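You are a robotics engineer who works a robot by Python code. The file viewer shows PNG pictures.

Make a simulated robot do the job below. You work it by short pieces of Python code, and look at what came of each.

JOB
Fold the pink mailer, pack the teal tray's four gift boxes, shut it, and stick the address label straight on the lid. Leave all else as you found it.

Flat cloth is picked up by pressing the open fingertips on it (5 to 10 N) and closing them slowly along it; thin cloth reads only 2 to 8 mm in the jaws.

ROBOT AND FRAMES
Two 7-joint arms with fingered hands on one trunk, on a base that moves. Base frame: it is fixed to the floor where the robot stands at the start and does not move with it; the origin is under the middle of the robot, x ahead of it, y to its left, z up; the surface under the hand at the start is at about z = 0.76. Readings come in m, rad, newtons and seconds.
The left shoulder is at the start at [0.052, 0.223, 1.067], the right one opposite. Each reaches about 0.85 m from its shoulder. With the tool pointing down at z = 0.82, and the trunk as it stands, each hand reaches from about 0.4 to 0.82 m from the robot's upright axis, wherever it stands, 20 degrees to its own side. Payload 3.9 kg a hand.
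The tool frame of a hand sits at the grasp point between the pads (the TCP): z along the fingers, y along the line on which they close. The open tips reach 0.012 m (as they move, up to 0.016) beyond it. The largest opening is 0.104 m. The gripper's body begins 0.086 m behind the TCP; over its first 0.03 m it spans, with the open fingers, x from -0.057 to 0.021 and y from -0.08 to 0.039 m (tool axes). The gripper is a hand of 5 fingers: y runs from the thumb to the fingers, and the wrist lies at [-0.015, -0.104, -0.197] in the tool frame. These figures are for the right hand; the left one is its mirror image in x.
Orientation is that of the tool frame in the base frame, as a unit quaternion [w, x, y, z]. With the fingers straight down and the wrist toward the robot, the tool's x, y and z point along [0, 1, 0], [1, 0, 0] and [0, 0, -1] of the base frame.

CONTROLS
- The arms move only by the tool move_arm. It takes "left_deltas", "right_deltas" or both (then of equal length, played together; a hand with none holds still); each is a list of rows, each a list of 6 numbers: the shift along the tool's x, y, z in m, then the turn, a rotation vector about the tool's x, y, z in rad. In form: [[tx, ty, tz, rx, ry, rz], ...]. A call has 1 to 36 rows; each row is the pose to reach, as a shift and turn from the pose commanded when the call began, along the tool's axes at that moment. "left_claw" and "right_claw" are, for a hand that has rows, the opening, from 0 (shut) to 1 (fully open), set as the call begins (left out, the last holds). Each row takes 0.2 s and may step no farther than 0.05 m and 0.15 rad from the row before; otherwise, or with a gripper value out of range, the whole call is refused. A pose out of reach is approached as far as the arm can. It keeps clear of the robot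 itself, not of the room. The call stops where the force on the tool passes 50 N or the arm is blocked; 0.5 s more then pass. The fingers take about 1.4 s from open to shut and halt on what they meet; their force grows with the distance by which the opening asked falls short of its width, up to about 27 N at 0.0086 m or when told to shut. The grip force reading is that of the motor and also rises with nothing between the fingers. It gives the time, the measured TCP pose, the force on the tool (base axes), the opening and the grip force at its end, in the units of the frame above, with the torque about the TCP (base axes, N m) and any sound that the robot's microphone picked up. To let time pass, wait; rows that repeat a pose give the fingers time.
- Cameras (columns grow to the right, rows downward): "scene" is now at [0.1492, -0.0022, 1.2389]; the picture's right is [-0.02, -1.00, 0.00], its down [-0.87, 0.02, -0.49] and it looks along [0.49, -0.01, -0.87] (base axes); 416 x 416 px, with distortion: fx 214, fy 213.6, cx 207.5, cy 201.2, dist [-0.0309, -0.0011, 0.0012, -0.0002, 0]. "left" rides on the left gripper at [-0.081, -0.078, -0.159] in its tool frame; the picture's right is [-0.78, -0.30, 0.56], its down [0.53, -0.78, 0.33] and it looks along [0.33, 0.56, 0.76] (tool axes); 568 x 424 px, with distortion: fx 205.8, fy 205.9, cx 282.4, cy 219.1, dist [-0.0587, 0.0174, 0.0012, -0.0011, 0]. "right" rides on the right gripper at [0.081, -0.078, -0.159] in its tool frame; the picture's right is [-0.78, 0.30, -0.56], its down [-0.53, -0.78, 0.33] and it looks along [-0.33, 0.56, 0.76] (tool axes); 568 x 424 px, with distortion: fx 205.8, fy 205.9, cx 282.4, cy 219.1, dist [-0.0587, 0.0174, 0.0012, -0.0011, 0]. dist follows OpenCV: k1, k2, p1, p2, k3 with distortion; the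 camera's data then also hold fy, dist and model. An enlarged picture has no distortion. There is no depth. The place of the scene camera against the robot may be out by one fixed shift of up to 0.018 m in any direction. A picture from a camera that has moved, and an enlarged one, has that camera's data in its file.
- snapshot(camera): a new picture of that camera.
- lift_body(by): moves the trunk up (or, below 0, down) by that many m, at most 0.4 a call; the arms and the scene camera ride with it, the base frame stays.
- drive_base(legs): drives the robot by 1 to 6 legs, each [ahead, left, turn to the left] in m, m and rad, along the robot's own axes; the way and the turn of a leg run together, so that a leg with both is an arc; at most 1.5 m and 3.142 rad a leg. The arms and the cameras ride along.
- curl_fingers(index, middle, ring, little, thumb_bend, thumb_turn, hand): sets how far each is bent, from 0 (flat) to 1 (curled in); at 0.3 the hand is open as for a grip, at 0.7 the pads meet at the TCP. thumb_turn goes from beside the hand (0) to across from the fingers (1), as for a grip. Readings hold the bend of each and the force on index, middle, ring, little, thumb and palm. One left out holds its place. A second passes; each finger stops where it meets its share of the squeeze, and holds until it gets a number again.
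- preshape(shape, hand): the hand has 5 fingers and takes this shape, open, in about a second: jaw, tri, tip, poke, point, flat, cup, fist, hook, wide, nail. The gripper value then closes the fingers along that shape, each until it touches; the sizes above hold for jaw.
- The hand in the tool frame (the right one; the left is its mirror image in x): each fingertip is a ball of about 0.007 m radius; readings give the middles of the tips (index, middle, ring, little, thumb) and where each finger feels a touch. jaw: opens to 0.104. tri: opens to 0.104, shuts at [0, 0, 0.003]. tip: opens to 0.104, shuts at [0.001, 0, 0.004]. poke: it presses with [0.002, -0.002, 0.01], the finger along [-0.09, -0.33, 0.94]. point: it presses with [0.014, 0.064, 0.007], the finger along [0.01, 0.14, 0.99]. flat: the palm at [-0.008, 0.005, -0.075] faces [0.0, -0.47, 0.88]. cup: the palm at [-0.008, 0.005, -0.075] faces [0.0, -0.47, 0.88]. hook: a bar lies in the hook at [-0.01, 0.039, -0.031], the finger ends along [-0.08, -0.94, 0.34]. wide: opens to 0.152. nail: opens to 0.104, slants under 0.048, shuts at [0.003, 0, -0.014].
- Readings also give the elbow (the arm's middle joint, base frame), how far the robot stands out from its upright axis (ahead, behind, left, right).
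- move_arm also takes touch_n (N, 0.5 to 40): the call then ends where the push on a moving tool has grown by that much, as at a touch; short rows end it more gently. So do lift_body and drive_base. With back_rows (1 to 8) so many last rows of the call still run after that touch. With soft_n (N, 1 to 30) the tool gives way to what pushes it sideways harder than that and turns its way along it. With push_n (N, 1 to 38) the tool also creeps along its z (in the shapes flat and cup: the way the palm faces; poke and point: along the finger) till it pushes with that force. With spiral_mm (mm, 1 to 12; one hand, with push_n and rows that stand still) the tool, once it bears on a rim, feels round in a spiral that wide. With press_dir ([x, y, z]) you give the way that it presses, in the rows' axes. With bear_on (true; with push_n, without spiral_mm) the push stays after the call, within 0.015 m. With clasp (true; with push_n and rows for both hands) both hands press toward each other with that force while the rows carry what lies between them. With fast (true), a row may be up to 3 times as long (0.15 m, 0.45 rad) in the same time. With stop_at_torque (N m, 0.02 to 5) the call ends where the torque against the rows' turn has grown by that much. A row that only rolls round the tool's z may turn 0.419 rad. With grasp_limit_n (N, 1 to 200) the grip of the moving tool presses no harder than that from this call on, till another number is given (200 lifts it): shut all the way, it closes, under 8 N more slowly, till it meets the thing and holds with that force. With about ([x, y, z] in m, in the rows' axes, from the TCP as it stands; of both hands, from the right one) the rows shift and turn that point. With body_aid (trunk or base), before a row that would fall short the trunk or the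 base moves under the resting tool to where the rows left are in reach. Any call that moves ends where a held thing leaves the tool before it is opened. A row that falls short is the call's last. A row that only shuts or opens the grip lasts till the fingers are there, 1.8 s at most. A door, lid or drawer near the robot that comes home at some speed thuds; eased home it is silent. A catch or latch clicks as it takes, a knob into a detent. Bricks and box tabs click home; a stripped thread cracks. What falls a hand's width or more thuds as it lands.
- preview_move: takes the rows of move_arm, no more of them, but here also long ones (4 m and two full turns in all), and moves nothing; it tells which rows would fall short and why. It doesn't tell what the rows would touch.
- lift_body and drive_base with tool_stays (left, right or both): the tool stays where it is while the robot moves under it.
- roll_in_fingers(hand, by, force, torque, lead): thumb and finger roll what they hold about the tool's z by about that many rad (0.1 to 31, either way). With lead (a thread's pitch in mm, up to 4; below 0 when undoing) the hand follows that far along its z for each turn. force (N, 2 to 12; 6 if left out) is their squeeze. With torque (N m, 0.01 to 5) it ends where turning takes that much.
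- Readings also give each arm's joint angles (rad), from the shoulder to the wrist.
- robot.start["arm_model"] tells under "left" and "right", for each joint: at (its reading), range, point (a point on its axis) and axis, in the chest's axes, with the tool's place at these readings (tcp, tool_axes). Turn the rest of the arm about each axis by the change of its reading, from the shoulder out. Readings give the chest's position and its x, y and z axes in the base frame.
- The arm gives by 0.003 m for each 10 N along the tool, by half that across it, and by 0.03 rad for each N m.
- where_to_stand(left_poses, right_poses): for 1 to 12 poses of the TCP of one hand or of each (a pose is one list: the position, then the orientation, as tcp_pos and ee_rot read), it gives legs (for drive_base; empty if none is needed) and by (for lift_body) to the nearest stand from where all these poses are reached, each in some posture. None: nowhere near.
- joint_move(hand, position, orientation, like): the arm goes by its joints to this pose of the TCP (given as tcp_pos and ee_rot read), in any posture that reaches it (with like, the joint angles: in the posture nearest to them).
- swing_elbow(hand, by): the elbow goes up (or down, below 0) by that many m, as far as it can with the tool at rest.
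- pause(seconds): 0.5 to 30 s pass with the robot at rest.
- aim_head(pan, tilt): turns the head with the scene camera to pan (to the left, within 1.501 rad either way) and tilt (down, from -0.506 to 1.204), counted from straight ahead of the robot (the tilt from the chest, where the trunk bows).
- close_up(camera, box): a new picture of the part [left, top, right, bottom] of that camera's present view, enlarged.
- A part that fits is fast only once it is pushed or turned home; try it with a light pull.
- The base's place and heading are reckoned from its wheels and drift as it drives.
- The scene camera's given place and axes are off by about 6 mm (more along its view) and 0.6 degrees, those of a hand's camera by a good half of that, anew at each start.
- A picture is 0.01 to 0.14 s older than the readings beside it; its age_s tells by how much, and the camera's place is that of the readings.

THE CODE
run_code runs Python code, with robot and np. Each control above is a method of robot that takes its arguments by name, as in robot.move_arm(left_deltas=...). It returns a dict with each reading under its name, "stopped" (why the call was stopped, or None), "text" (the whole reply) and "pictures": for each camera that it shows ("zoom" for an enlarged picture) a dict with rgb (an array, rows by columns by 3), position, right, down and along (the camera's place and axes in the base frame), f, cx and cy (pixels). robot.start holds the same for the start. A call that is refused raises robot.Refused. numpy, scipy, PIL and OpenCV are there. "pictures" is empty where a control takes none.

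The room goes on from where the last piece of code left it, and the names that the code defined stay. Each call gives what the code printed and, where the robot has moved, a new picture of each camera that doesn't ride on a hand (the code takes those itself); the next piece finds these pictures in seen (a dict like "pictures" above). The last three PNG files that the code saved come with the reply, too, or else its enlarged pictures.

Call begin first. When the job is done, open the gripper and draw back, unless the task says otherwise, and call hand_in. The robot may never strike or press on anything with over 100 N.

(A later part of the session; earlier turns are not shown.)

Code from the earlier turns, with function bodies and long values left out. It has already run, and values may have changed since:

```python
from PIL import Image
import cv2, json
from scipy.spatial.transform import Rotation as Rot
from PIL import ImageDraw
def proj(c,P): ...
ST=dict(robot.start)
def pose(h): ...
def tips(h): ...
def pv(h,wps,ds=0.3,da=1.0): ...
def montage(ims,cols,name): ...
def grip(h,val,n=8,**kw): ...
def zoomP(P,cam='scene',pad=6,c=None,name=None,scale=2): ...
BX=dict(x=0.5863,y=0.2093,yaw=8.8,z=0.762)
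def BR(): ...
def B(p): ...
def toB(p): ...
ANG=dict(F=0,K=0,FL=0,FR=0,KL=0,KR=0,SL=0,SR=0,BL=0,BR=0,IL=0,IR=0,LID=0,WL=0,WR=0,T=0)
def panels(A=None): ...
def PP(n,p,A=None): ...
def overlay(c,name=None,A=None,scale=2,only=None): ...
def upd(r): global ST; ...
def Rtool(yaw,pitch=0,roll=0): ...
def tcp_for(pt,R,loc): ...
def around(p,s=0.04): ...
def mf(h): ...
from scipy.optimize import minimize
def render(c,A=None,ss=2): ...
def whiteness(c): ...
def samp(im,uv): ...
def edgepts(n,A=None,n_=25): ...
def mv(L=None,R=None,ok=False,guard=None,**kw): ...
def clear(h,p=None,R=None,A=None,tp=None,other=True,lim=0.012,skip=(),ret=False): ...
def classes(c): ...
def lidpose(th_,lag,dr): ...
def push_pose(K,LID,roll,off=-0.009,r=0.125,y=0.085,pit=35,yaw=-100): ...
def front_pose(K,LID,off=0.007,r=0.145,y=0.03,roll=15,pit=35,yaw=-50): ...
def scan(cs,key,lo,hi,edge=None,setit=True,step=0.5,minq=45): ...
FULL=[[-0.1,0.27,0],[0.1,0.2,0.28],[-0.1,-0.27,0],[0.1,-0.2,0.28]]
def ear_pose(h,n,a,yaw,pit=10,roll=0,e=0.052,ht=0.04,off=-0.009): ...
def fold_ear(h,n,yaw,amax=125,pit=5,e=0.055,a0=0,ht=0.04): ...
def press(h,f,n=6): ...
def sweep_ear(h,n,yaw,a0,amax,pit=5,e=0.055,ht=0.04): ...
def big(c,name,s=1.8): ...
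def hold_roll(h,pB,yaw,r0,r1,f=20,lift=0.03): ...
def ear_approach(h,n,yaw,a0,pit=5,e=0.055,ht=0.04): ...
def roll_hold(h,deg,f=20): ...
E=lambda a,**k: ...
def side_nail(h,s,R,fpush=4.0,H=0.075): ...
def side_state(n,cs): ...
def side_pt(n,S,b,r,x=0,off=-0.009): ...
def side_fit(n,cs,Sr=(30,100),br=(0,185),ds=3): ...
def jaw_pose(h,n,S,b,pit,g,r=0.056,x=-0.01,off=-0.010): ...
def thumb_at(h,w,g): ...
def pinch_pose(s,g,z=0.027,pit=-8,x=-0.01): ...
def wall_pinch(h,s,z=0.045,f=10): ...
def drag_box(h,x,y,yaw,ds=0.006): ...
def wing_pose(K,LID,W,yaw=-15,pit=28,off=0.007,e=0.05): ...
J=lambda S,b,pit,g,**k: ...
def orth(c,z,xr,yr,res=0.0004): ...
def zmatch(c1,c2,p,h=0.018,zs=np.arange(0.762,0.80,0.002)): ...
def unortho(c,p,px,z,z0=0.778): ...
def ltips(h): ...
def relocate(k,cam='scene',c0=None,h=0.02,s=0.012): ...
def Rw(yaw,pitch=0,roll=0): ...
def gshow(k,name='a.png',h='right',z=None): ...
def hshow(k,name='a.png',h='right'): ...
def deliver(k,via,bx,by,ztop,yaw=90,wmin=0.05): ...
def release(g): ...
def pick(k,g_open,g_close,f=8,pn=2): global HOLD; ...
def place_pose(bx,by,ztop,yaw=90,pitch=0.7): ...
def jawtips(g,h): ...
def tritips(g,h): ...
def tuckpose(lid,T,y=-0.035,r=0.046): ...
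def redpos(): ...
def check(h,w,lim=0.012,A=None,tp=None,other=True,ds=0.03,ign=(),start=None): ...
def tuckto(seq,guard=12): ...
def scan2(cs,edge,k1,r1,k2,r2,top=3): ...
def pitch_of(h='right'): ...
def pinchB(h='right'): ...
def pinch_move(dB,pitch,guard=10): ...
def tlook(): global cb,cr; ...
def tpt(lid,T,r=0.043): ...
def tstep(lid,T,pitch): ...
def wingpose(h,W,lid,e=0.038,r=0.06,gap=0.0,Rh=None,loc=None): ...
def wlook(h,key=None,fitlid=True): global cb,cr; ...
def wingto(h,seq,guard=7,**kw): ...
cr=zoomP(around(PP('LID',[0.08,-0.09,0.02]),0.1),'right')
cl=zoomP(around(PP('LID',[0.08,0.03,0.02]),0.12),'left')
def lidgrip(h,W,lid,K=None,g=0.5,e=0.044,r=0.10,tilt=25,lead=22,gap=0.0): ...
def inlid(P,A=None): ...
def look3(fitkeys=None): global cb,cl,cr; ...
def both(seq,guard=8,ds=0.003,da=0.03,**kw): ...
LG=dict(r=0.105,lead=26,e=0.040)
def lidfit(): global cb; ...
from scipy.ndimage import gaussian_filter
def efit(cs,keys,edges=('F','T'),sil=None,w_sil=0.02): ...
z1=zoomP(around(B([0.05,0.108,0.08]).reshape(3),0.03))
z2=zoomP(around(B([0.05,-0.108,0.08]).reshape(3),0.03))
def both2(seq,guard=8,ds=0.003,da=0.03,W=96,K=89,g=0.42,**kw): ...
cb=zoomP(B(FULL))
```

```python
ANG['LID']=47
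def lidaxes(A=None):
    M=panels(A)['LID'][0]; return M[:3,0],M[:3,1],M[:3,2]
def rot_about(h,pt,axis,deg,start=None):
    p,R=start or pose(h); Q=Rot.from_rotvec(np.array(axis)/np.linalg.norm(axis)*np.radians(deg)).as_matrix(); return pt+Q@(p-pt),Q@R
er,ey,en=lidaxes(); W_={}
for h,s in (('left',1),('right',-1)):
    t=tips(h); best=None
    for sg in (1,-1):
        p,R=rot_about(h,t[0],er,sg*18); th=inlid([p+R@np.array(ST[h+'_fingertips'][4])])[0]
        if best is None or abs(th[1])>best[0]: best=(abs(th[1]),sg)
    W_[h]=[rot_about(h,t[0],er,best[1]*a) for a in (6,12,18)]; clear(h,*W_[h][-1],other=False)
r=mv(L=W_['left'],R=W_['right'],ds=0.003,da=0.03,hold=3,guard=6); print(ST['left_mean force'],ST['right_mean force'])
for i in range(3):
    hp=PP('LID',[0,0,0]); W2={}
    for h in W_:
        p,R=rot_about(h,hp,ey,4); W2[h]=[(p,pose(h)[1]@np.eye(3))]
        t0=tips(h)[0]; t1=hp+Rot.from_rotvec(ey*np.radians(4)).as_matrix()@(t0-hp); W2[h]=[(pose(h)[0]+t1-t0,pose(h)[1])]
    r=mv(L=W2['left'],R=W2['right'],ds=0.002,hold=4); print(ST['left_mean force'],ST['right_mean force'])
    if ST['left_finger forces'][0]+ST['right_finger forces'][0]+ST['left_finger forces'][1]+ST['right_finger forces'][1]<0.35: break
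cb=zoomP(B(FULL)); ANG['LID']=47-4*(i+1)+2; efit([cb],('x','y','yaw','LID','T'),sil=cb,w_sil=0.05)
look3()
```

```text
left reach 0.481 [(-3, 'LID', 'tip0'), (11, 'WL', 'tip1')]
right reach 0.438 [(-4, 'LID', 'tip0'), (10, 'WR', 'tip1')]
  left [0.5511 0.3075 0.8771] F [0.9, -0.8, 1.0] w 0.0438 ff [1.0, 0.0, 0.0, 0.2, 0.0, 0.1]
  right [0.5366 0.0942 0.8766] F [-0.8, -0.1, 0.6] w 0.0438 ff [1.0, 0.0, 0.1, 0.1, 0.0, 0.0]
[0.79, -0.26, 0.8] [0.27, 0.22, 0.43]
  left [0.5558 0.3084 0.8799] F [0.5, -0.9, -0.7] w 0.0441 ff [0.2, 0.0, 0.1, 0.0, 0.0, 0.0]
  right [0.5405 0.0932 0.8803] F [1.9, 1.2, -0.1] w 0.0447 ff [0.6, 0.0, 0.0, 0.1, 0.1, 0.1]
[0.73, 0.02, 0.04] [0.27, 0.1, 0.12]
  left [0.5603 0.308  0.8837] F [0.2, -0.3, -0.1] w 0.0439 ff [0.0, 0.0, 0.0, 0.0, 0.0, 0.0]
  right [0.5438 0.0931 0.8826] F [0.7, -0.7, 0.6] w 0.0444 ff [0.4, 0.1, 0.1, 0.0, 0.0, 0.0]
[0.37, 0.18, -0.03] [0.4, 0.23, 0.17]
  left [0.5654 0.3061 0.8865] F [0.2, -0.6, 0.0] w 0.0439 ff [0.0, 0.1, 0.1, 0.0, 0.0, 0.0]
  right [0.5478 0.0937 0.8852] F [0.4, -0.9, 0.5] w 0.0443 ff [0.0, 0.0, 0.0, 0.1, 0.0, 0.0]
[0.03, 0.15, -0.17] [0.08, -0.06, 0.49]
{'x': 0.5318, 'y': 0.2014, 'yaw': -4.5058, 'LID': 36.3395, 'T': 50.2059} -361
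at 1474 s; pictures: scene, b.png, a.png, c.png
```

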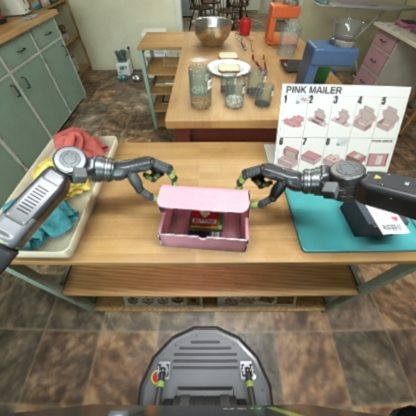

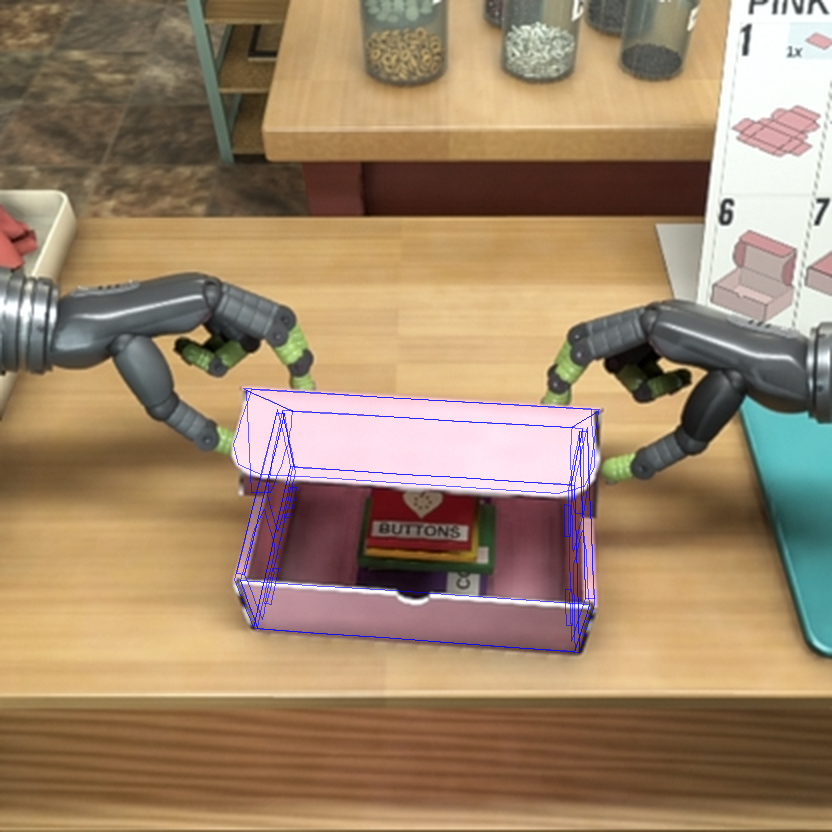

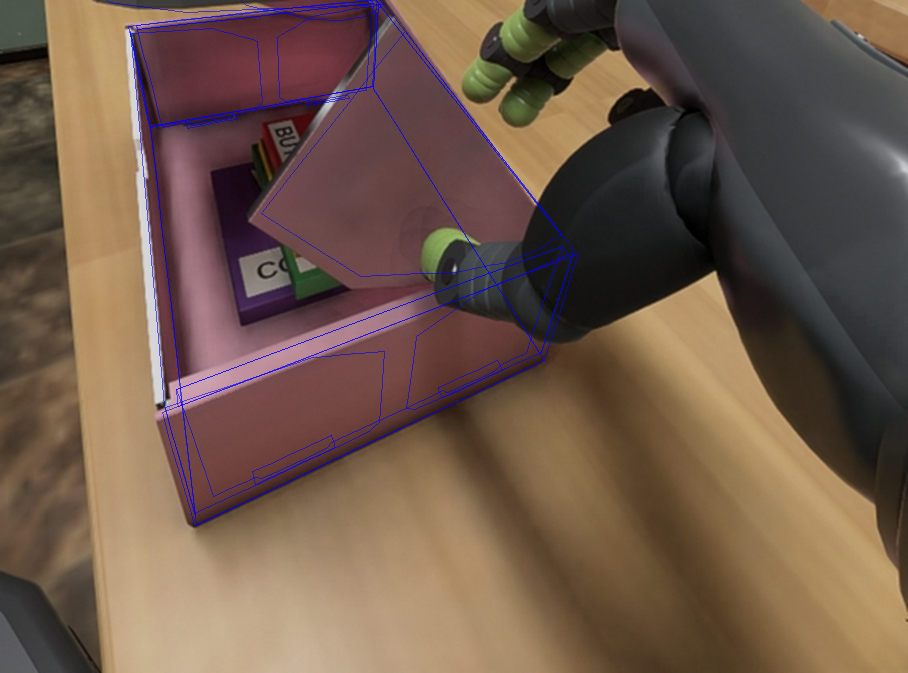

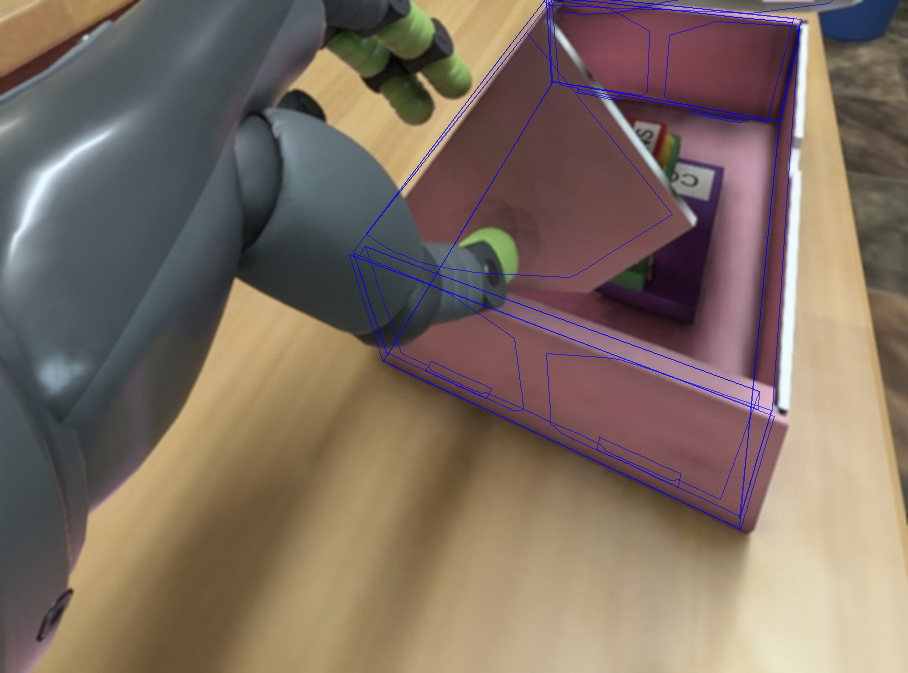

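```python
W2={}
for h,s in (('left',1),('right',-1)):
    p,R=pose(h); W2[h]=[(p+BR()@np.array([0.004,s*0.012,0.012]),R),(p+BR()@np.array([0.0,s*0.035,0.05]),R)]; check(h,W2[h],other=False)
mv(L=W2['left'],R=W2['right'],ds=0.005,guard=3,hold=1)
cb=zoomP(B(FULL)); efit([cb],('x','y','yaw','LID','T'),sil=cb,w_sil=0.05)
z1=zoomP(around(B([0.035,0.108,0.075]).reshape(3),0.045),'left',name='a.png'); z2=zoomP(around(B([0.035,-0.108,0.075]).reshape(3),0.045),'right',name='b.png')
z1=zoomP(around(B([0.0,0.108,0.075]).reshape(3),0.045)); z2=zoomP(around(B([0.0,-0.108,0.075]).reshape(3),0.045))
montage([Image.fromarray(z['rgb']).resize((620,620),Image.LANCZOS) for z in (z1,z2)],2,'c.png')
```

```text
left reach 0.488-0.495 {'LID': (10, 'tip0', [0.57, 0.318, 0.898])}
right reach 0.436-0.446 {'LID': (8, 'tip0', [0.551, 0.081, 0.897])}
  left [0.5669 0.3435 0.9351] F [-0.1, 1.1, -0.4] w 0.0439 ff [0.0, 0.0, 0.0, 0.0, 0.0, 0.0]
  right [0.5456 0.059  0.9358] F [0.6, 0.5, 0.4] w 0.0443 ff [0.0, 0.0, 0.1, 0.1, 0.1, 0.1]
{'x': 0.5318, 'y': 0.2018, 'yaw': -4.4762, 'LID': 36.6987, 'T': 48.5521} -360
at 1477 s; pictures: scene, a.png, b.png, c.png
```

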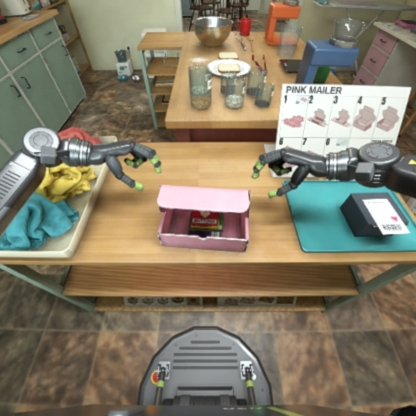

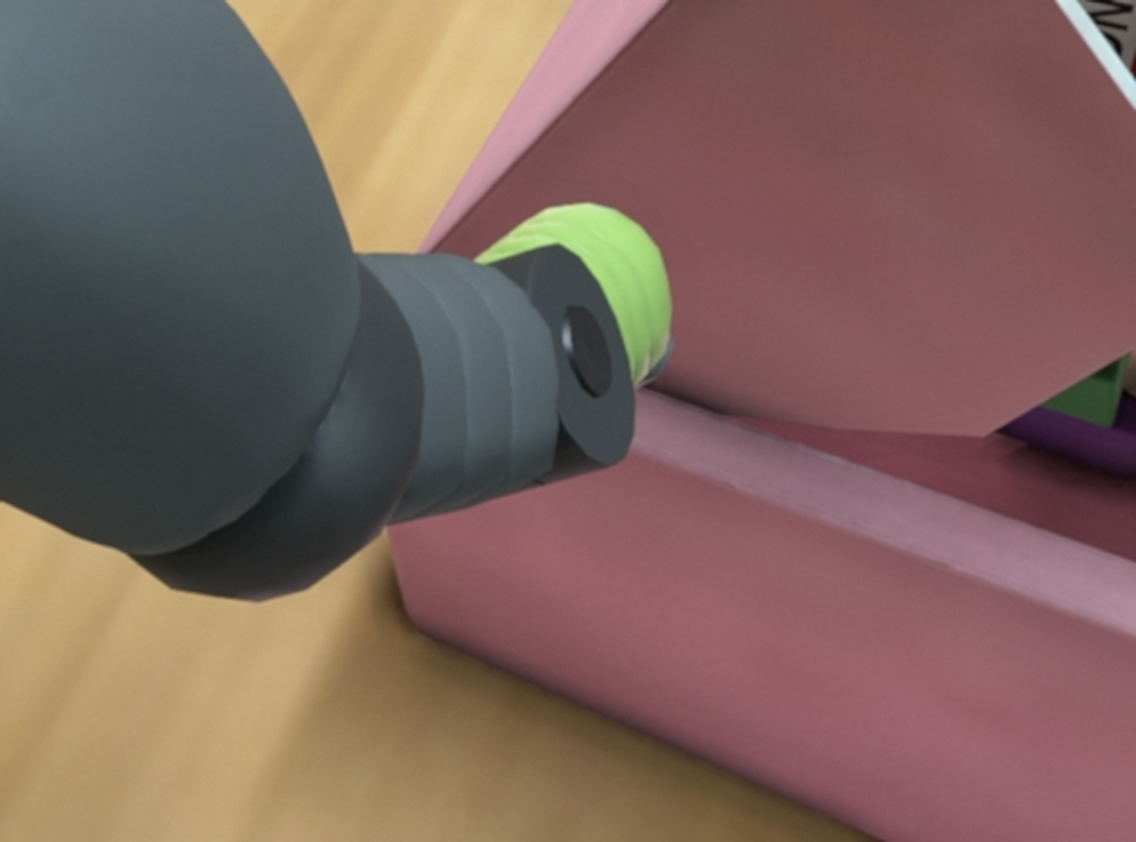

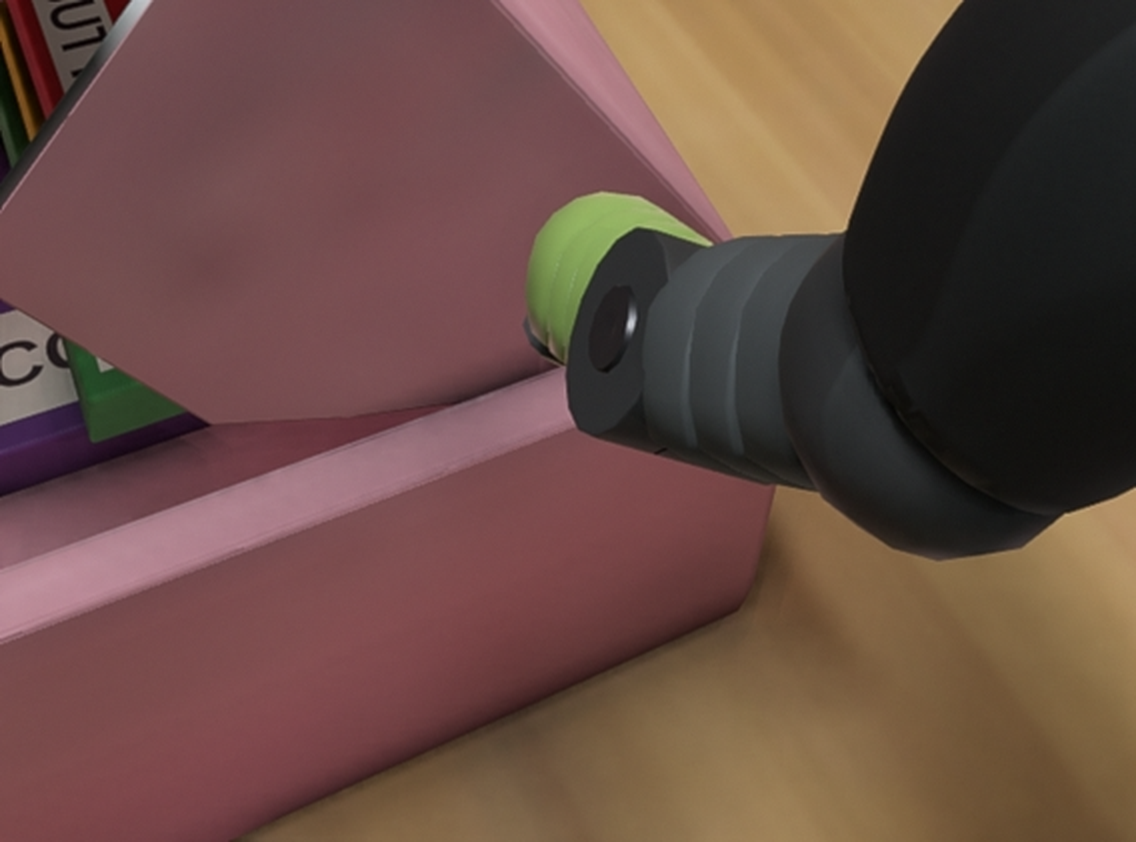

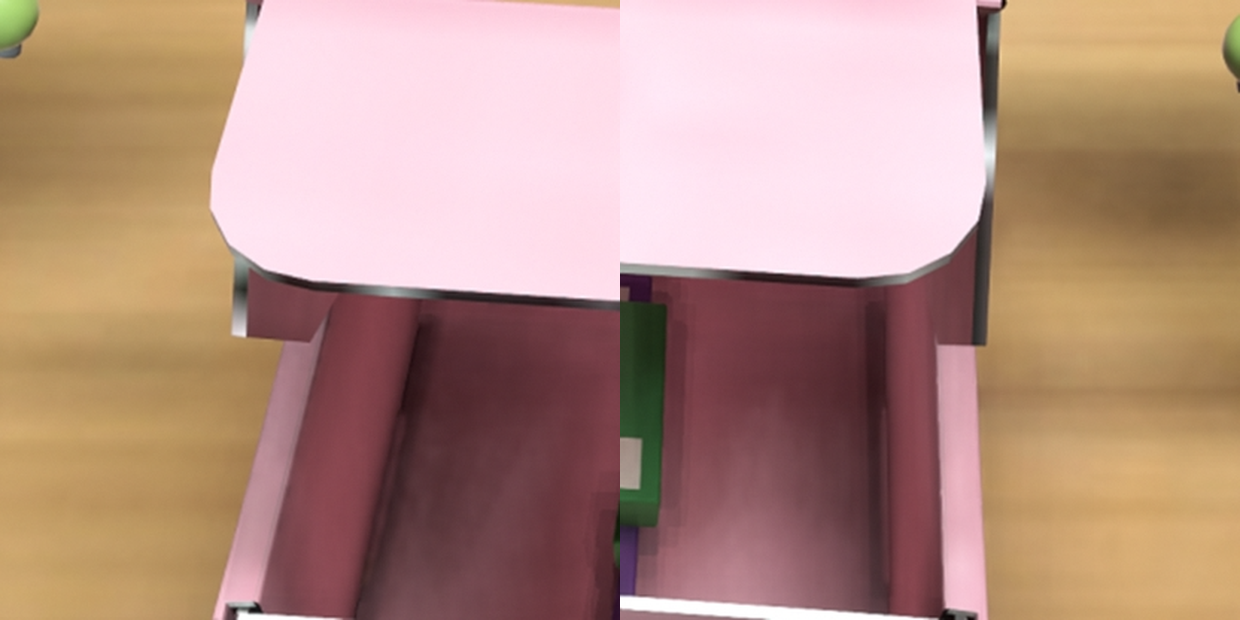

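```python
ANG.update(WL=86,WR=86,T=50)
def thumb_on_tuck(lid,T,K,rt,pitch,gap=0.0,y=-0.03,yaw=15,loc=None):
    A=dict(LID=lid,T=T,K=K); R=Rtool(yaw,pitch); loc=np.array(ST['right_fingertips'][4]) if loc is None else loc
    return tcp_for(PP('T',[rt,y,-0.0095-gap],A),R,loc),R,A
def left_on_lid(lid,K,r=0.04,y=0.045,gap=0.0,R=None,tp=None):
    A=dict(LID=lid,K=K); R=Rtool(-92,22) if R is None else R; tp=np.array(ST['left_fingertips']) if tp is None else tp
    en=lidaxes(A)[2]; k=[0,1,4][int(np.argmax((tp[[0,1,4]]@R.T)@en))]
    return tcp_for(PP('LID',[r,y,-0.0095-gap],A),R,tp[k]),R,A
t8=tritips(0.8,'right'); t0=tritips(0.0,'left')
for lid,T,K,rt,pt in ((36.7,50,89,0.046,8),(45,62,89,0.045,12),(54,70,89,0.044,16),(58,88,87,0.042,22),(63,101,86,0.04,26),(71,98,86,0.04,28)):
    p,R,A=thumb_on_tuck(lid,T,K,rt,pt,loc=t8[4]); pl,Rl,_=left_on_lid(max(lid,54),K,tp=t0,gap=0.02 if lid<50 else 0)
    print(lid,T,'tip',np.round(toB(PP('T',[0.065,0,0],A)),4),np.round(p,3),end=' '); clear('right',p,R,A,tp=t8,other=(pl,Rl,t0),lim=0.025); clear('left',pl,Rl,A,tp=t0,other=False,lim=0.02)
p,R,_=thumb_on_tuck(36.7,50,89,0.046,8,gap=0.02,loc=t8[4])
wr=[(np.array([0.53,0.03,1.0]),Rtool(30,0,35)),(p+[0,0,0.03],R),(p,R)]
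check('right',wr,tp=t8,lim=0.025); pv('right',wr+[thumb_on_tuck(54,70,89,0.044,16,loc=t8[4])[:2],thumb_on_tuck(71,98,86,0.04,28,loc=t8[4])[:2]])
pl,Rl,_=left_on_lid(54,89,tp=t0); pv('left',[(pl+[0.03,0.1,0.05],Rl),(pl,Rl)])
```

```text
36.7 50 tip [-0.0722 -0.      0.1877] [0.524 0.185 0.968] right reach 0.337 [(0, 'T', 'tip4')]
left reach 0.547 [(7, 'LID', 'tip0')]
45 62 tip [-0.0853 -0.      0.1521] [0.508 0.186 0.942] right reach 0.312 [(0, 'T', 'tip4')]
left reach 0.547 [(14, 'LID', 'tip0')]
54 70 tip [-0.0918 -0.      0.1182] [0.496 0.187 0.916] right reach 0.298 [(0, 'T', 'tip4')]
left reach 0.539 [(0, 'LID', 'tip0')]
58 88 tip [-0.0768  0.      0.0977] [0.503 0.186 0.905] right reach 0.296 [(0, 'T', 'tip4'), (22, 'LID', 'f2')]
left reach 0.541 [(0, 'LID', 'tip0')]
63 101 tip [-0.064  -0.      0.0803] [0.507 0.185 0.893] right reach 0.300 [(0, 'T', 'tip4'), (19, 'LID', 'f2')]
left reach 0.540 [(1, 'LID', 'tip0')]
71 98 tip [-0.0674 -0.      0.0614] [0.501 0.185 0.876] right reach 0.302 [(1, 'T', 'tip4'), (11, 'F', 'tip4'), (19, 'LID', 'f2'), (23, 'other:f0', 'tip0')]
left reach 0.528 [(0, 'LID', 'tip4')]
right reach 0.333-0.422 {'T': (20, 'tip4', [0.526, 0.185, 0.988])}
right right hand would fall short: row 2, 3, 4, 5 (row 2: joint 3, 7 at its end (1 is at the shoulder); short by 0.154 m and 0.681 rad; another posture of the arm reaches the last pose; with body_aid the robot looks for a place from which the rows are in reach)
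left every row is in reach
at 1477 s; pictures: scene
```

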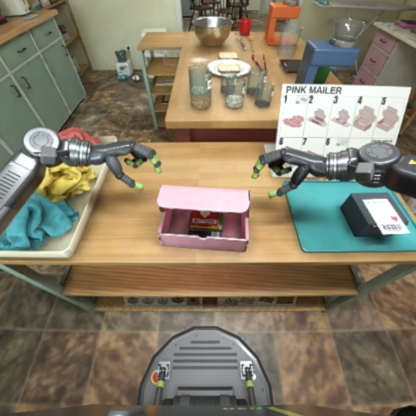

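```python
r=upd(robot.lift_body(by=0.08)); print(r['stopped'])
r=upd(robot.drive_base(legs=[[-0.02,0,0]])); print(r['stopped'],ST['robot x, y, heading'],ST['stands out'],ST['chest position'])
am=robot.start['arm_model']['right']; 
try: print([j['range'] for j in am['joints']])
except Exception as e: print(am)
print(ST['right_joint angles'],ST['right_elbow'])
cb=zoomP(B(FULL)); efit([cb],('x','y','yaw','LID','T'),sil=cb,w_sil=0.05); overlay(cb,'b.png')
for yaw in (15,35):
    p,R,_=thumb_on_tuck(36.7,50,89,0.046,8,gap=0.02,loc=t8[4],yaw=yaw)
    wr=[(np.array([0.53,0.03,1.03]),Rtool(30,0,35)),(p+[0,0,0.03],R),(p,R)]
    check('right',wr,tp=t8,lim=0.025); pv('right',wr+[thumb_on_tuck(54,70,89,0.044,16,loc=t8[4],yaw=yaw)[:2],thumb_on_tuck(71,98,86,0.04,28,loc=t8[4],yaw=yaw)[:2]])
pl,Rl,_=left_on_lid(54,89,tp=t0); pv('left',[(pl+[0.03,0.1,0.05],Rl),(pl,Rl)]); clear('left',pl,Rl,other=False)
```

```text
None
None [0.056, 0.2034, 0.01] [0.573, 0.342, 0.464, 0.57] [0.0329, 0.2044, 1.2257]
{'at': [1.04842, 0.80617, -0.36704, 2.27661, 0.96115, -2.00852, 0.8121], 'range': [[-1.15192, 2.96706], [-0.40143, 2.56563], [-2.56563, 2.56563], [0.03491, 2.51327], [-2.86234, 2.86234], [-2.00713, 2.00713], [-3.00197, 3.00197]], 'point': [[0.0382, -0.1532, 0.0005], [0.0382, -0.2227, 0.0005], [0.0972, -0.2937, -0.0333], [0.2487, -0.4542, -0.0986], [0.2798, -0.3983, -0.0233], [0.3076, -0.2632, 0.1292], [0.3468, -0.2632, 0.0906]], 'axis': [[0.0, -1.0, 0.0003], [-0.4975, -0.0002, -0.8674], [0.6004, -0.7218, -0.3442], [-0.4058, -0.6459, 0.6466], [0.1349, 0.6574, 0.7414], [0.5087, -0.688, 0.5175], [0.7129, -0.0003, -0.7012]], 'slides': [False, False, False, False, False, False, False], 'tcp': [0.4399, -0.2482, -0.0506], 'tool_axes': [[0.0002, 1.0, -0.0003], [0.9891, -0.0002, 0.1474], [0.1474, -0.0003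, -0.9891]]}
[1.365, 1.079, -1.632, 1.684, -0.417, 0.588, 2.265] [0.24, -0.2975, 1.1862]
{'x': 0.5318, 'y': 0.2018, 'yaw': -4.503, 'LID': 36.4493, 'T': 49.5211} -369
right reach 0.361-0.443 {'T': (20, 'tip4', [0.526, 0.185, 0.988])}
right right hand would fall short: row 2, 3, 4, 5 (row 2: joint 3, 7 at its end (1 is at the shoulder); short by 0.132 m and 0.593 rad; another posture of the arm reaches the last pose; with body_aid the robot looks for a place from which the rows are in reach)
right reach 0.371-0.443 {'T': (20, 'tip4', [0.52, 0.2, 0.988])}
right right hand would fall short: row 2, 3, 4, 5 (row 2: joint 3, 7 at its end (1 is at the shoulder); short by 0.126 m and 0.471 rad; another posture of the arm reaches the last pose; with body_aid the robot looks for a place from which the rows are in reach)
left every row is in reach
left reach 0.597 [(-8, 'LID', 'th'), (-2, 'WL', 'th')]
at 1480 s; pictures: scene, b.png
```

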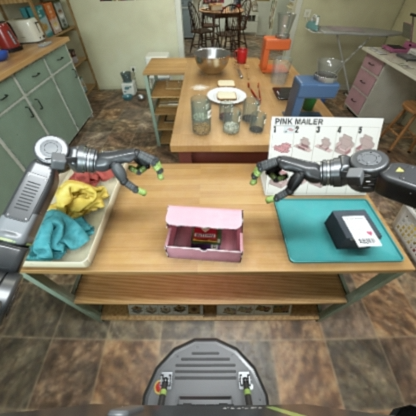

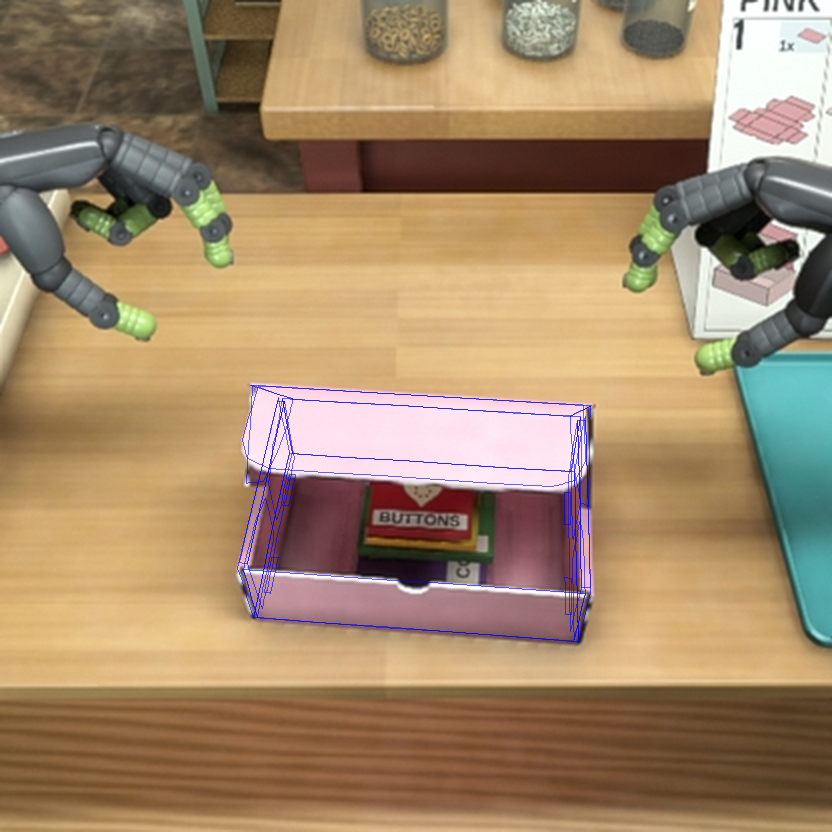

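```python
yaw=25
p,R,_=thumb_on_tuck(36.7,50,89,0.046,8,gap=0.02,loc=t8[4],yaw=yaw)
tail=[(p+[0,0,0.03],R),(p,R),thumb_on_tuck(54,70,89,0.044,16,loc=t8[4],yaw=yaw)[:2],thumb_on_tuck(71,98,86,0.04,28,loc=t8[4],yaw=yaw)[:2]]
print(np.round(BR().T@pose('right')[1],2),pose('right')[0])
vias={'a':[(np.array([0.60,-0.0,1.05]),Rtool(0,0,60)),(np.array([0.55,0.0,1.05]),Rtool(30,0,25))],
'b':[(np.array([0.62,0.02,1.05]),Rtool(20,-10,65)),(np.array([0.6,0.02,1.05]),Rtool(0,10,50)),(np.array([0.55,0.0,1.05]),Rtool(10,10,20))],
'c':[(np.array([0.58,0.0,1.05]),Rtool(70,10,20)),(np.array([0.55,0.05,1.05]),Rtool(50,10,0))],
'd':[(np.array([0.58,0.0,1.05]),Rtool(10,30,70)),(np.array([0.55,0.05,1.05]),Rtool(10,40,20))],
'e':[(np.array([0.58,-0.1,1.05]),Rtool(50,0,50)),(np.array([0.55,-0.1,1.05]),Rtool(50,0,0))]}
for k_,v in vias.items(): print(k_,end=' '); pv('right',v+tail)
```

```text
[[-0.75  0.64 -0.18]
 [ 0.4   0.65  0.64]
 [ 0.53  0.41 -0.74]] [0.5249 0.057  1.0148]
a right right hand would fall short: row 3, 4, 5, 6 (row 3: joint 3, 7 at its end (1 is at the shoulder); short by 0.183 m and 0.436 rad; another posture of the arm reaches the last pose; with body_aid the robot looks for a place from which the rows are in reach)
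b right every row is in reach
c right right hand would fall short: row 3, 4, 5, 6 (row 3: joint 5, 7 at its end (1 is at the shoulder); short by 0.06 m and 0.192 rad; another posture of the arm reaches the last pose; with body_aid the robot looks for a place from which the rows are in reach)
d right every row is in reach
e right right hand would fall short: row 3, 4, 5, 6 (row 3: joint 5, 7 at its end (1 is at the shoulder); short by 0.087 m and 0.14 rad; another posture of the arm reaches the last pose; with body_aid the robot looks for a place from which the rows are in reach)
at 1480 s; pictures: scene
```

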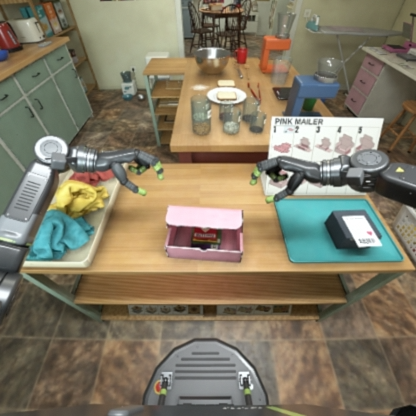

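```python
a=check('right',vias['d']+tail[:1],tp=t8,lim=0.03)
mv(R=vias['d'],ds=0.02,da=0.07,right_claw=0.8); print(ST['right_joint angles'])
pv('right',tail)
mv(R=tail[:1],ds=0.015,da=0.07)
grip('left',0.02,6)
pl,Rl,_=left_on_lid(54,89)
wl=[(pl+[0.03,0.16,0.08],Rl),(pl+[0.035,0.05,0.03],Rl)]
check('left',wl,lim=0.03); pv('left',wl+[(pl,Rl)])
```

```text
right reach 0.308-0.484 {}
  right [0.551  0.0515 1.0495] F [-0.4, -0.3, -0.2] w 0.081 ff [0.1, 0.1, 0.1, 0.0, 0.1, 0.0]
[0.75, 1.084, -0.998, 2.244, -0.014, -0.71, 1.499]
right every row is in reach
  right [0.5242 0.1933 1.0193] F [-0.1, 1.3, -0.1] w 0.081 ff [0.0, 0.0, 0.0, 0.0, 0.0, 0.1]
left reach 0.526-0.623 {}
left every row is in reach
at 1491 s; pictures: scene
```

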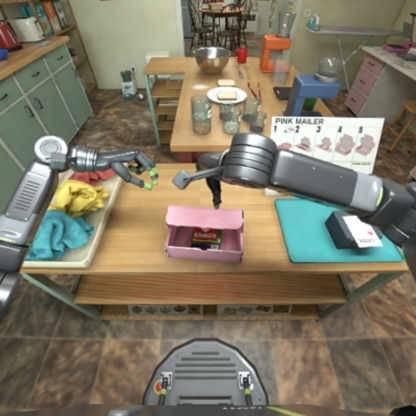

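```python
mv(L=wl,ds=0.012,da=0.07,guard=4)
def thumbto(seq,left=None,guard=9,ds=0.003):
    w=[thumb_on_tuck(l,T,K,rt,pt,yaw=25)[:2] for l,T,K,rt,pt in seq]
    r=mv(R=w,L=left,ds=ds,da=0.03,hold=3,guard=guard); print('R',ST['right_mean force'],'L',ST.get('left_mean force'))
    ANG.update(LID=seq[-1][0],T=seq[-1][1],K=seq[-1][2])
p,R,_=thumb_on_tuck(36.5,50,89,0.047,8,gap=0.006,yaw=25); mv(R=[(p,R)],ds=0.008,guard=3)
thumbto([(37,52,89,0.047,8),(45,62,89,0.046,12)])
def look4(keys=('x','y','yaw','LID','T')):
    global cb,cr,cl
    cb=zoomP(B(FULL)); cl=zoomP(around(B([-0.03,0.07,0.1]).reshape(3),0.085),'left'); cr=zoomP(around(B([-0.05,0.02,0.09]).reshape(3),0.09),'right')
    if keys: efit([cb,cl,cr],keys,sil=cb,w_sil=0.03)
    overlay(cb,'b.png'); overlay(cr,'a.png',scale=1.6); overlay(cl,'c.png',scale=1.6)
    M=panels()['T'][0]; print('thumb in tuck',np.round((tips('right')[4]-M[:3,3])@M[:3,:3],4),'tip',np.round(toB(PP('T',[0.065,0,0])),4))
look4()
```

```text
left [0.628  0.2999 0.8941] F [-0.5, 0.0, -0.1] w 0.0019 ff [0.1, 0.0, 0.0, 0.1, 0.1, 0.0]
  right [0.5221 0.1932 0.9748] F [0.5, -0.1, 0.3] w 0.081 ff [0.0, 0.0, 0.1, 0.1, 0.0, 0.1]
  right [0.5028 0.1946 0.9403] F [0.5, 0.9, 0.8] w 0.0811 ff [0.0, 0.1, 0.0, 0.0, 1.3, 0.1]
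R [0.27, 0.11, 1.86] L [0.23, 0.13, -0.08]
{'x': 0.5313, 'y': 0.2025, 'yaw': -4.1262, 'LID': 43.0313, 'T': 64.3121} -571
thumb in tuck [ 0.0527 -0.03   -0.0069] tip [-0.0817  0.      0.1549]
at 1507 s; pictures: scene, b.png, a.png, c.png
```

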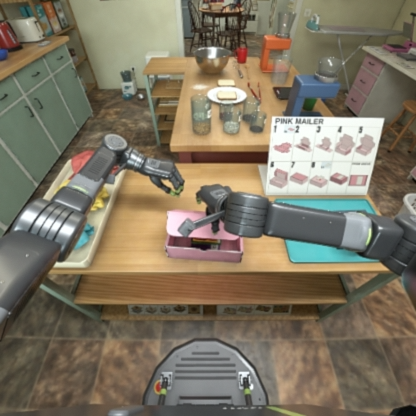

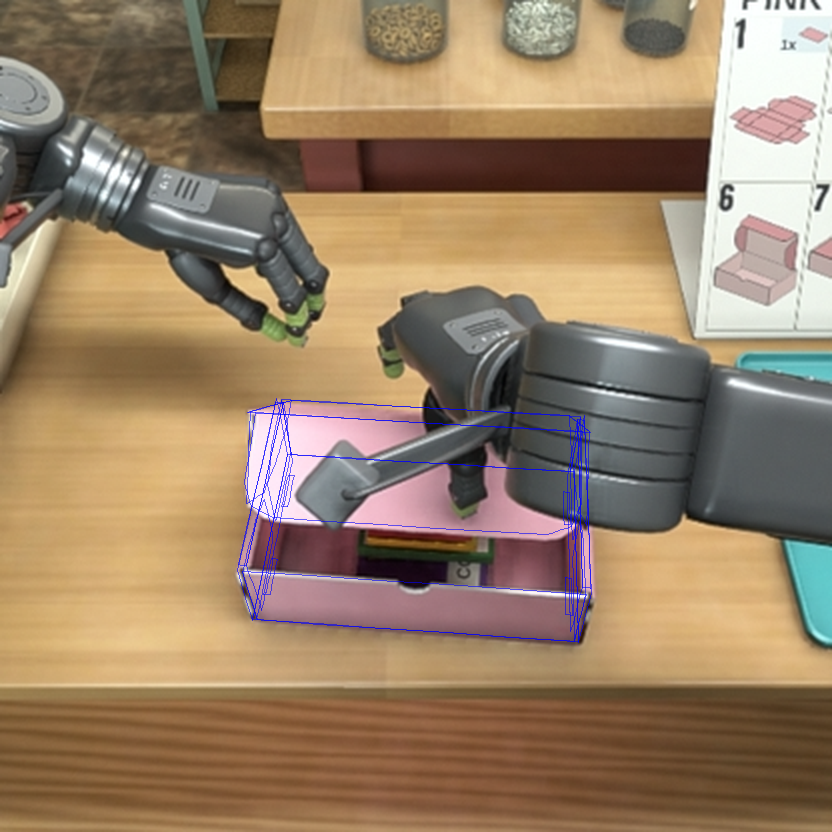

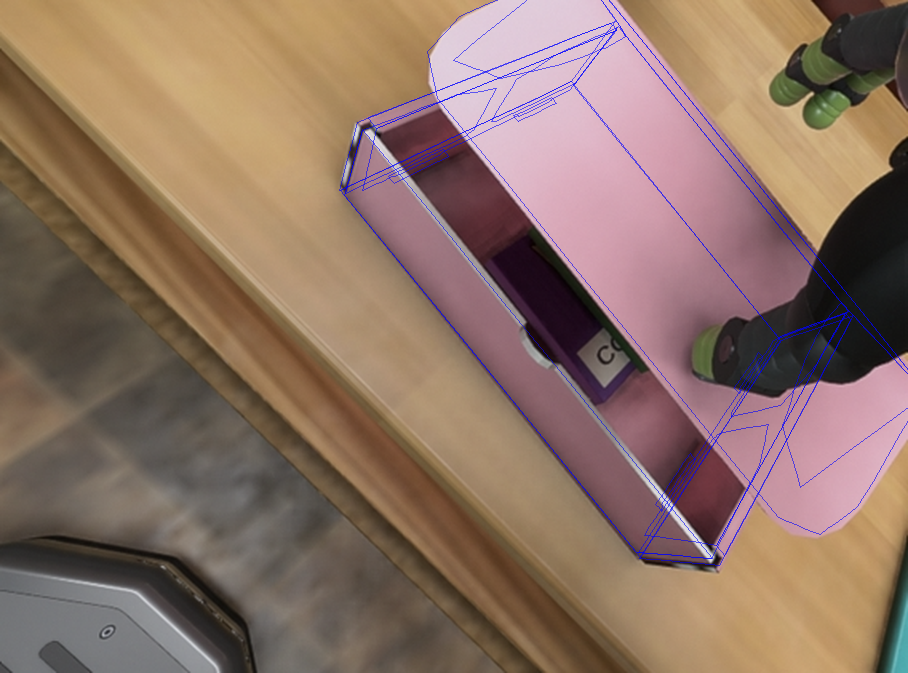

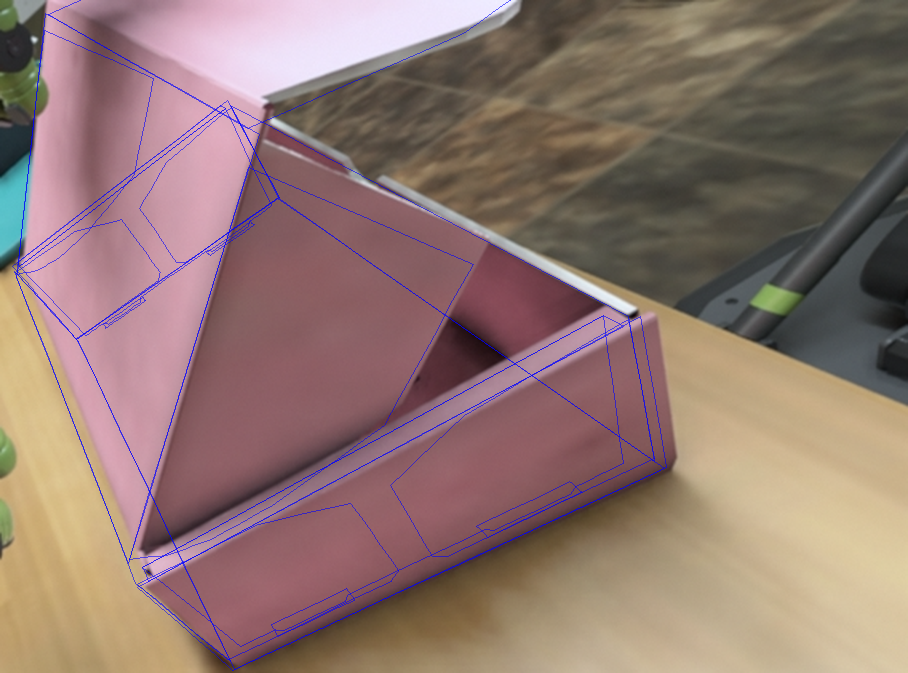

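```python
thumbto([(50,68,89,0.048,14),(56,72,89,0.046,16)])
look4()
pl,Rl,_=left_on_lid(ANG['LID'],89,gap=0.008); check('left',[(pl,Rl)],lim=0.02)
mv(L=[(pl+[0.008,0.01,0.008],Rl),(pl,Rl)],ds=0.005,guard=2.5)
pl,Rl,_=left_on_lid(ANG['LID'],89,gap=-0.006)
r=mv(L=[(pl,Rl)],ds=0.0015,touch_n=1.2,ok=True); print(np.round(inlid(tips('left')[[0,1,4]]),4).tolist())
look4()
```

```text
right [0.4906 0.1955 0.9082] F [-1.3, 0.0, 2.1] w 0.0819 ff [0.0, 0.1, 0.1, 0.0, 1.9, 0.1]
R [-1.36, -0.16, 2.07] L [-0.03, 0.2, -0.32]
{'x': 0.5309, 'y': 0.2018, 'yaw': -4.2016, 'LID': 57.7729, 'T': 78.0506} -581
thumb in tuck [ 0.0404 -0.0286 -0.0163] tip [-0.0887 -0.      0.1003]
left reach 0.598-0.614 {'LID': (9, 'tip0', [0.595, 0.251, 0.87])}
  left [0.5931 0.2512 0.8693] F [-0.4, -0.5, 0.1] w 0.0019 ff [0.1, 0.0, 0.1, 0.0, 0.0, 0.0]
stopped in row 7 (left hand): the force on the tool changed by as much as was asked; the commanded pose now lies on the row's line, as far along as the tool got
  left [0.5897 0.2507 0.8626] F [0.6, -0.4, 0.8] w 0.0019 ff [0.7, 0.1, 0.0, 0.0, 0.0, 0.1]
[[0.0401, 0.0442, -0.0088], [0.0251, 0.0439, -0.0203], [0.0285, 0.0605, -0.0107]]
{'x': 0.5317, 'y': 0.2027, 'yaw': -4.3642, 'LID': 55.1094, 'T': 83.1028} -597
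thumb in tuck [ 0.0461 -0.0304 -0.0187] tip [-0.083   0.      0.1038]
at 1516 s; pictures: scene, b.png, a.png, c.png
```

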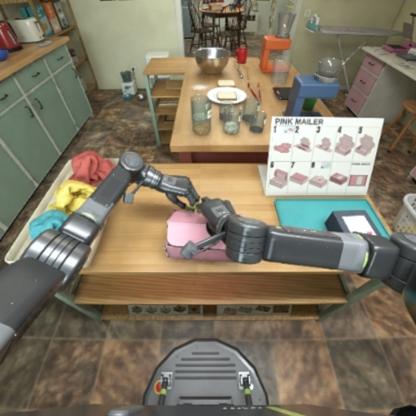

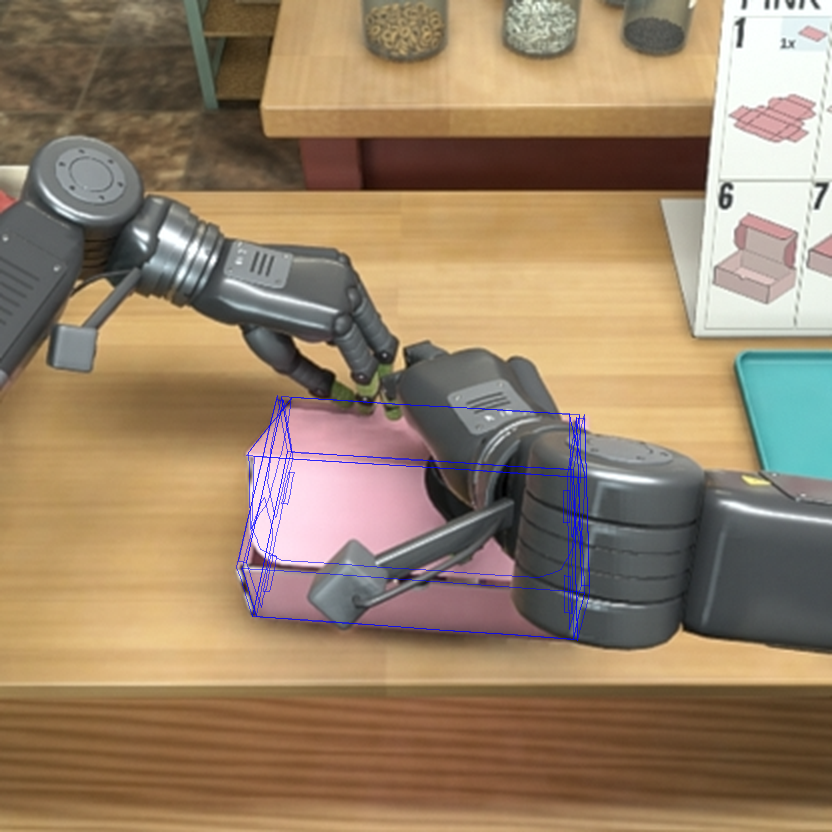

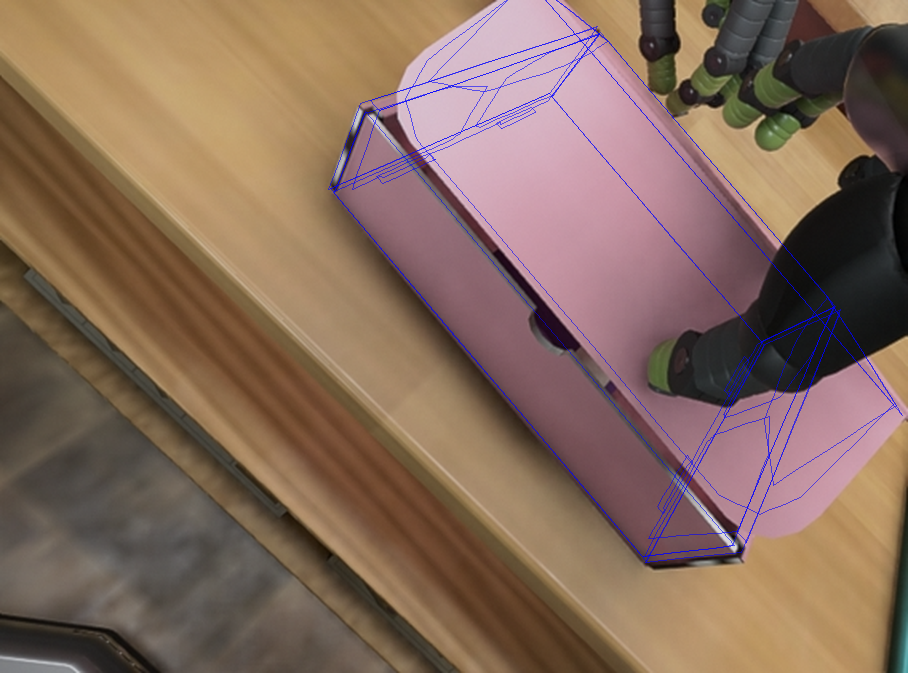

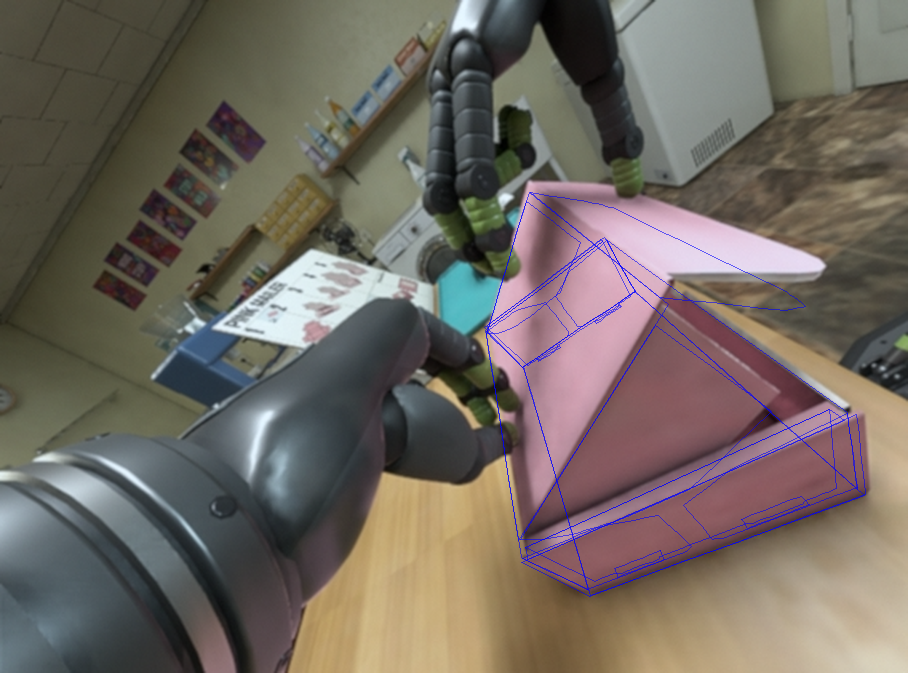

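```python
def sideview(name='a.png',y=0.10,xr=(-0.12,0.09),zr=(0.03,0.17),res=0.00022,cam='left',model=True):
    ctr=B([np.mean(xr),y,np.mean(zr)]).reshape(3); cs=[B([a,y,b]).reshape(3) for a in xr for b in zr]
    c=zoomP(cs,cam); us=np.arange(xr[1],xr[0],-res); vs=np.arange(zr[1],zr[0],-res); V,U=np.meshgrid(vs,us,indexing='ij')
    P=B(np.c_[U.ravel(),np.full(U.size,y),V.ravel()]); uv=proj(c,P)
    I=Image.fromarray(cv2.remap(c['rgb'],uv[:,0].reshape(U.shape).astype(np.float32),uv[:,1].reshape(U.shape).astype(np.float32),cv2.INTER_CUBIC)); d=ImageDraw.Draw(I,'RGBA')
    f=lambda x,z:((xr[1]-x)/res,(zr[1]-z)/res)
    for x in np.arange(np.ceil(xr[0]*100),xr[1]*100)/100: d.line([f(x,zr[0]),f(x,zr[1])],fill=(0,0,255,45)); d.text((f(x,0)[0]+1,1),'%d'%round(x*1000),fill=(255,255,0,255))
    for z in np.arange(np.ceil(zr[0]*100),zr[1]*100)/100: d.line([f(xr[0],z),f(xr[1],z)],fill=(0,0,255,45)); d.text((1,f(0,z)[1]),'%d'%round(z*1000),fill=(255,255,0,255))
    if model:
        pts=[toB(PP(n,p)).reshape(3) for n,p in (('K',[0,0,0]),('LID',[0,0,0]),('T',[0,0,0]),('T',[0.065,0,0]))]; d.line([f(p[0],p[2]) for p in pts],fill=(0,255,0,200))
        t=toB(tips('right')[4]).reshape(3); u,v=f(t[0],t[2]); rr=0.007/res; d.ellipse([u-rr,v-rr,u+rr,v+rr],outline=(255,0,0,255))
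    I.save(name); return c
ANG.update(LID=56,T=73); BX.update(x=0.5313,y=0.202,yaw=-4.3)
c=sideview(); print(toB(np.array(c['position'])), toB(tips('right')[4])); clear('right',lim=0.03)
```

```text
[-0.018   0.1852  0.2203] [-0.0836 -0.0296  0.1304]
right reach 0.352 [(3, 'T', 'tip4'), (20, 'LID', 'tip0')]
at 1516 s; pictures: a.png
```

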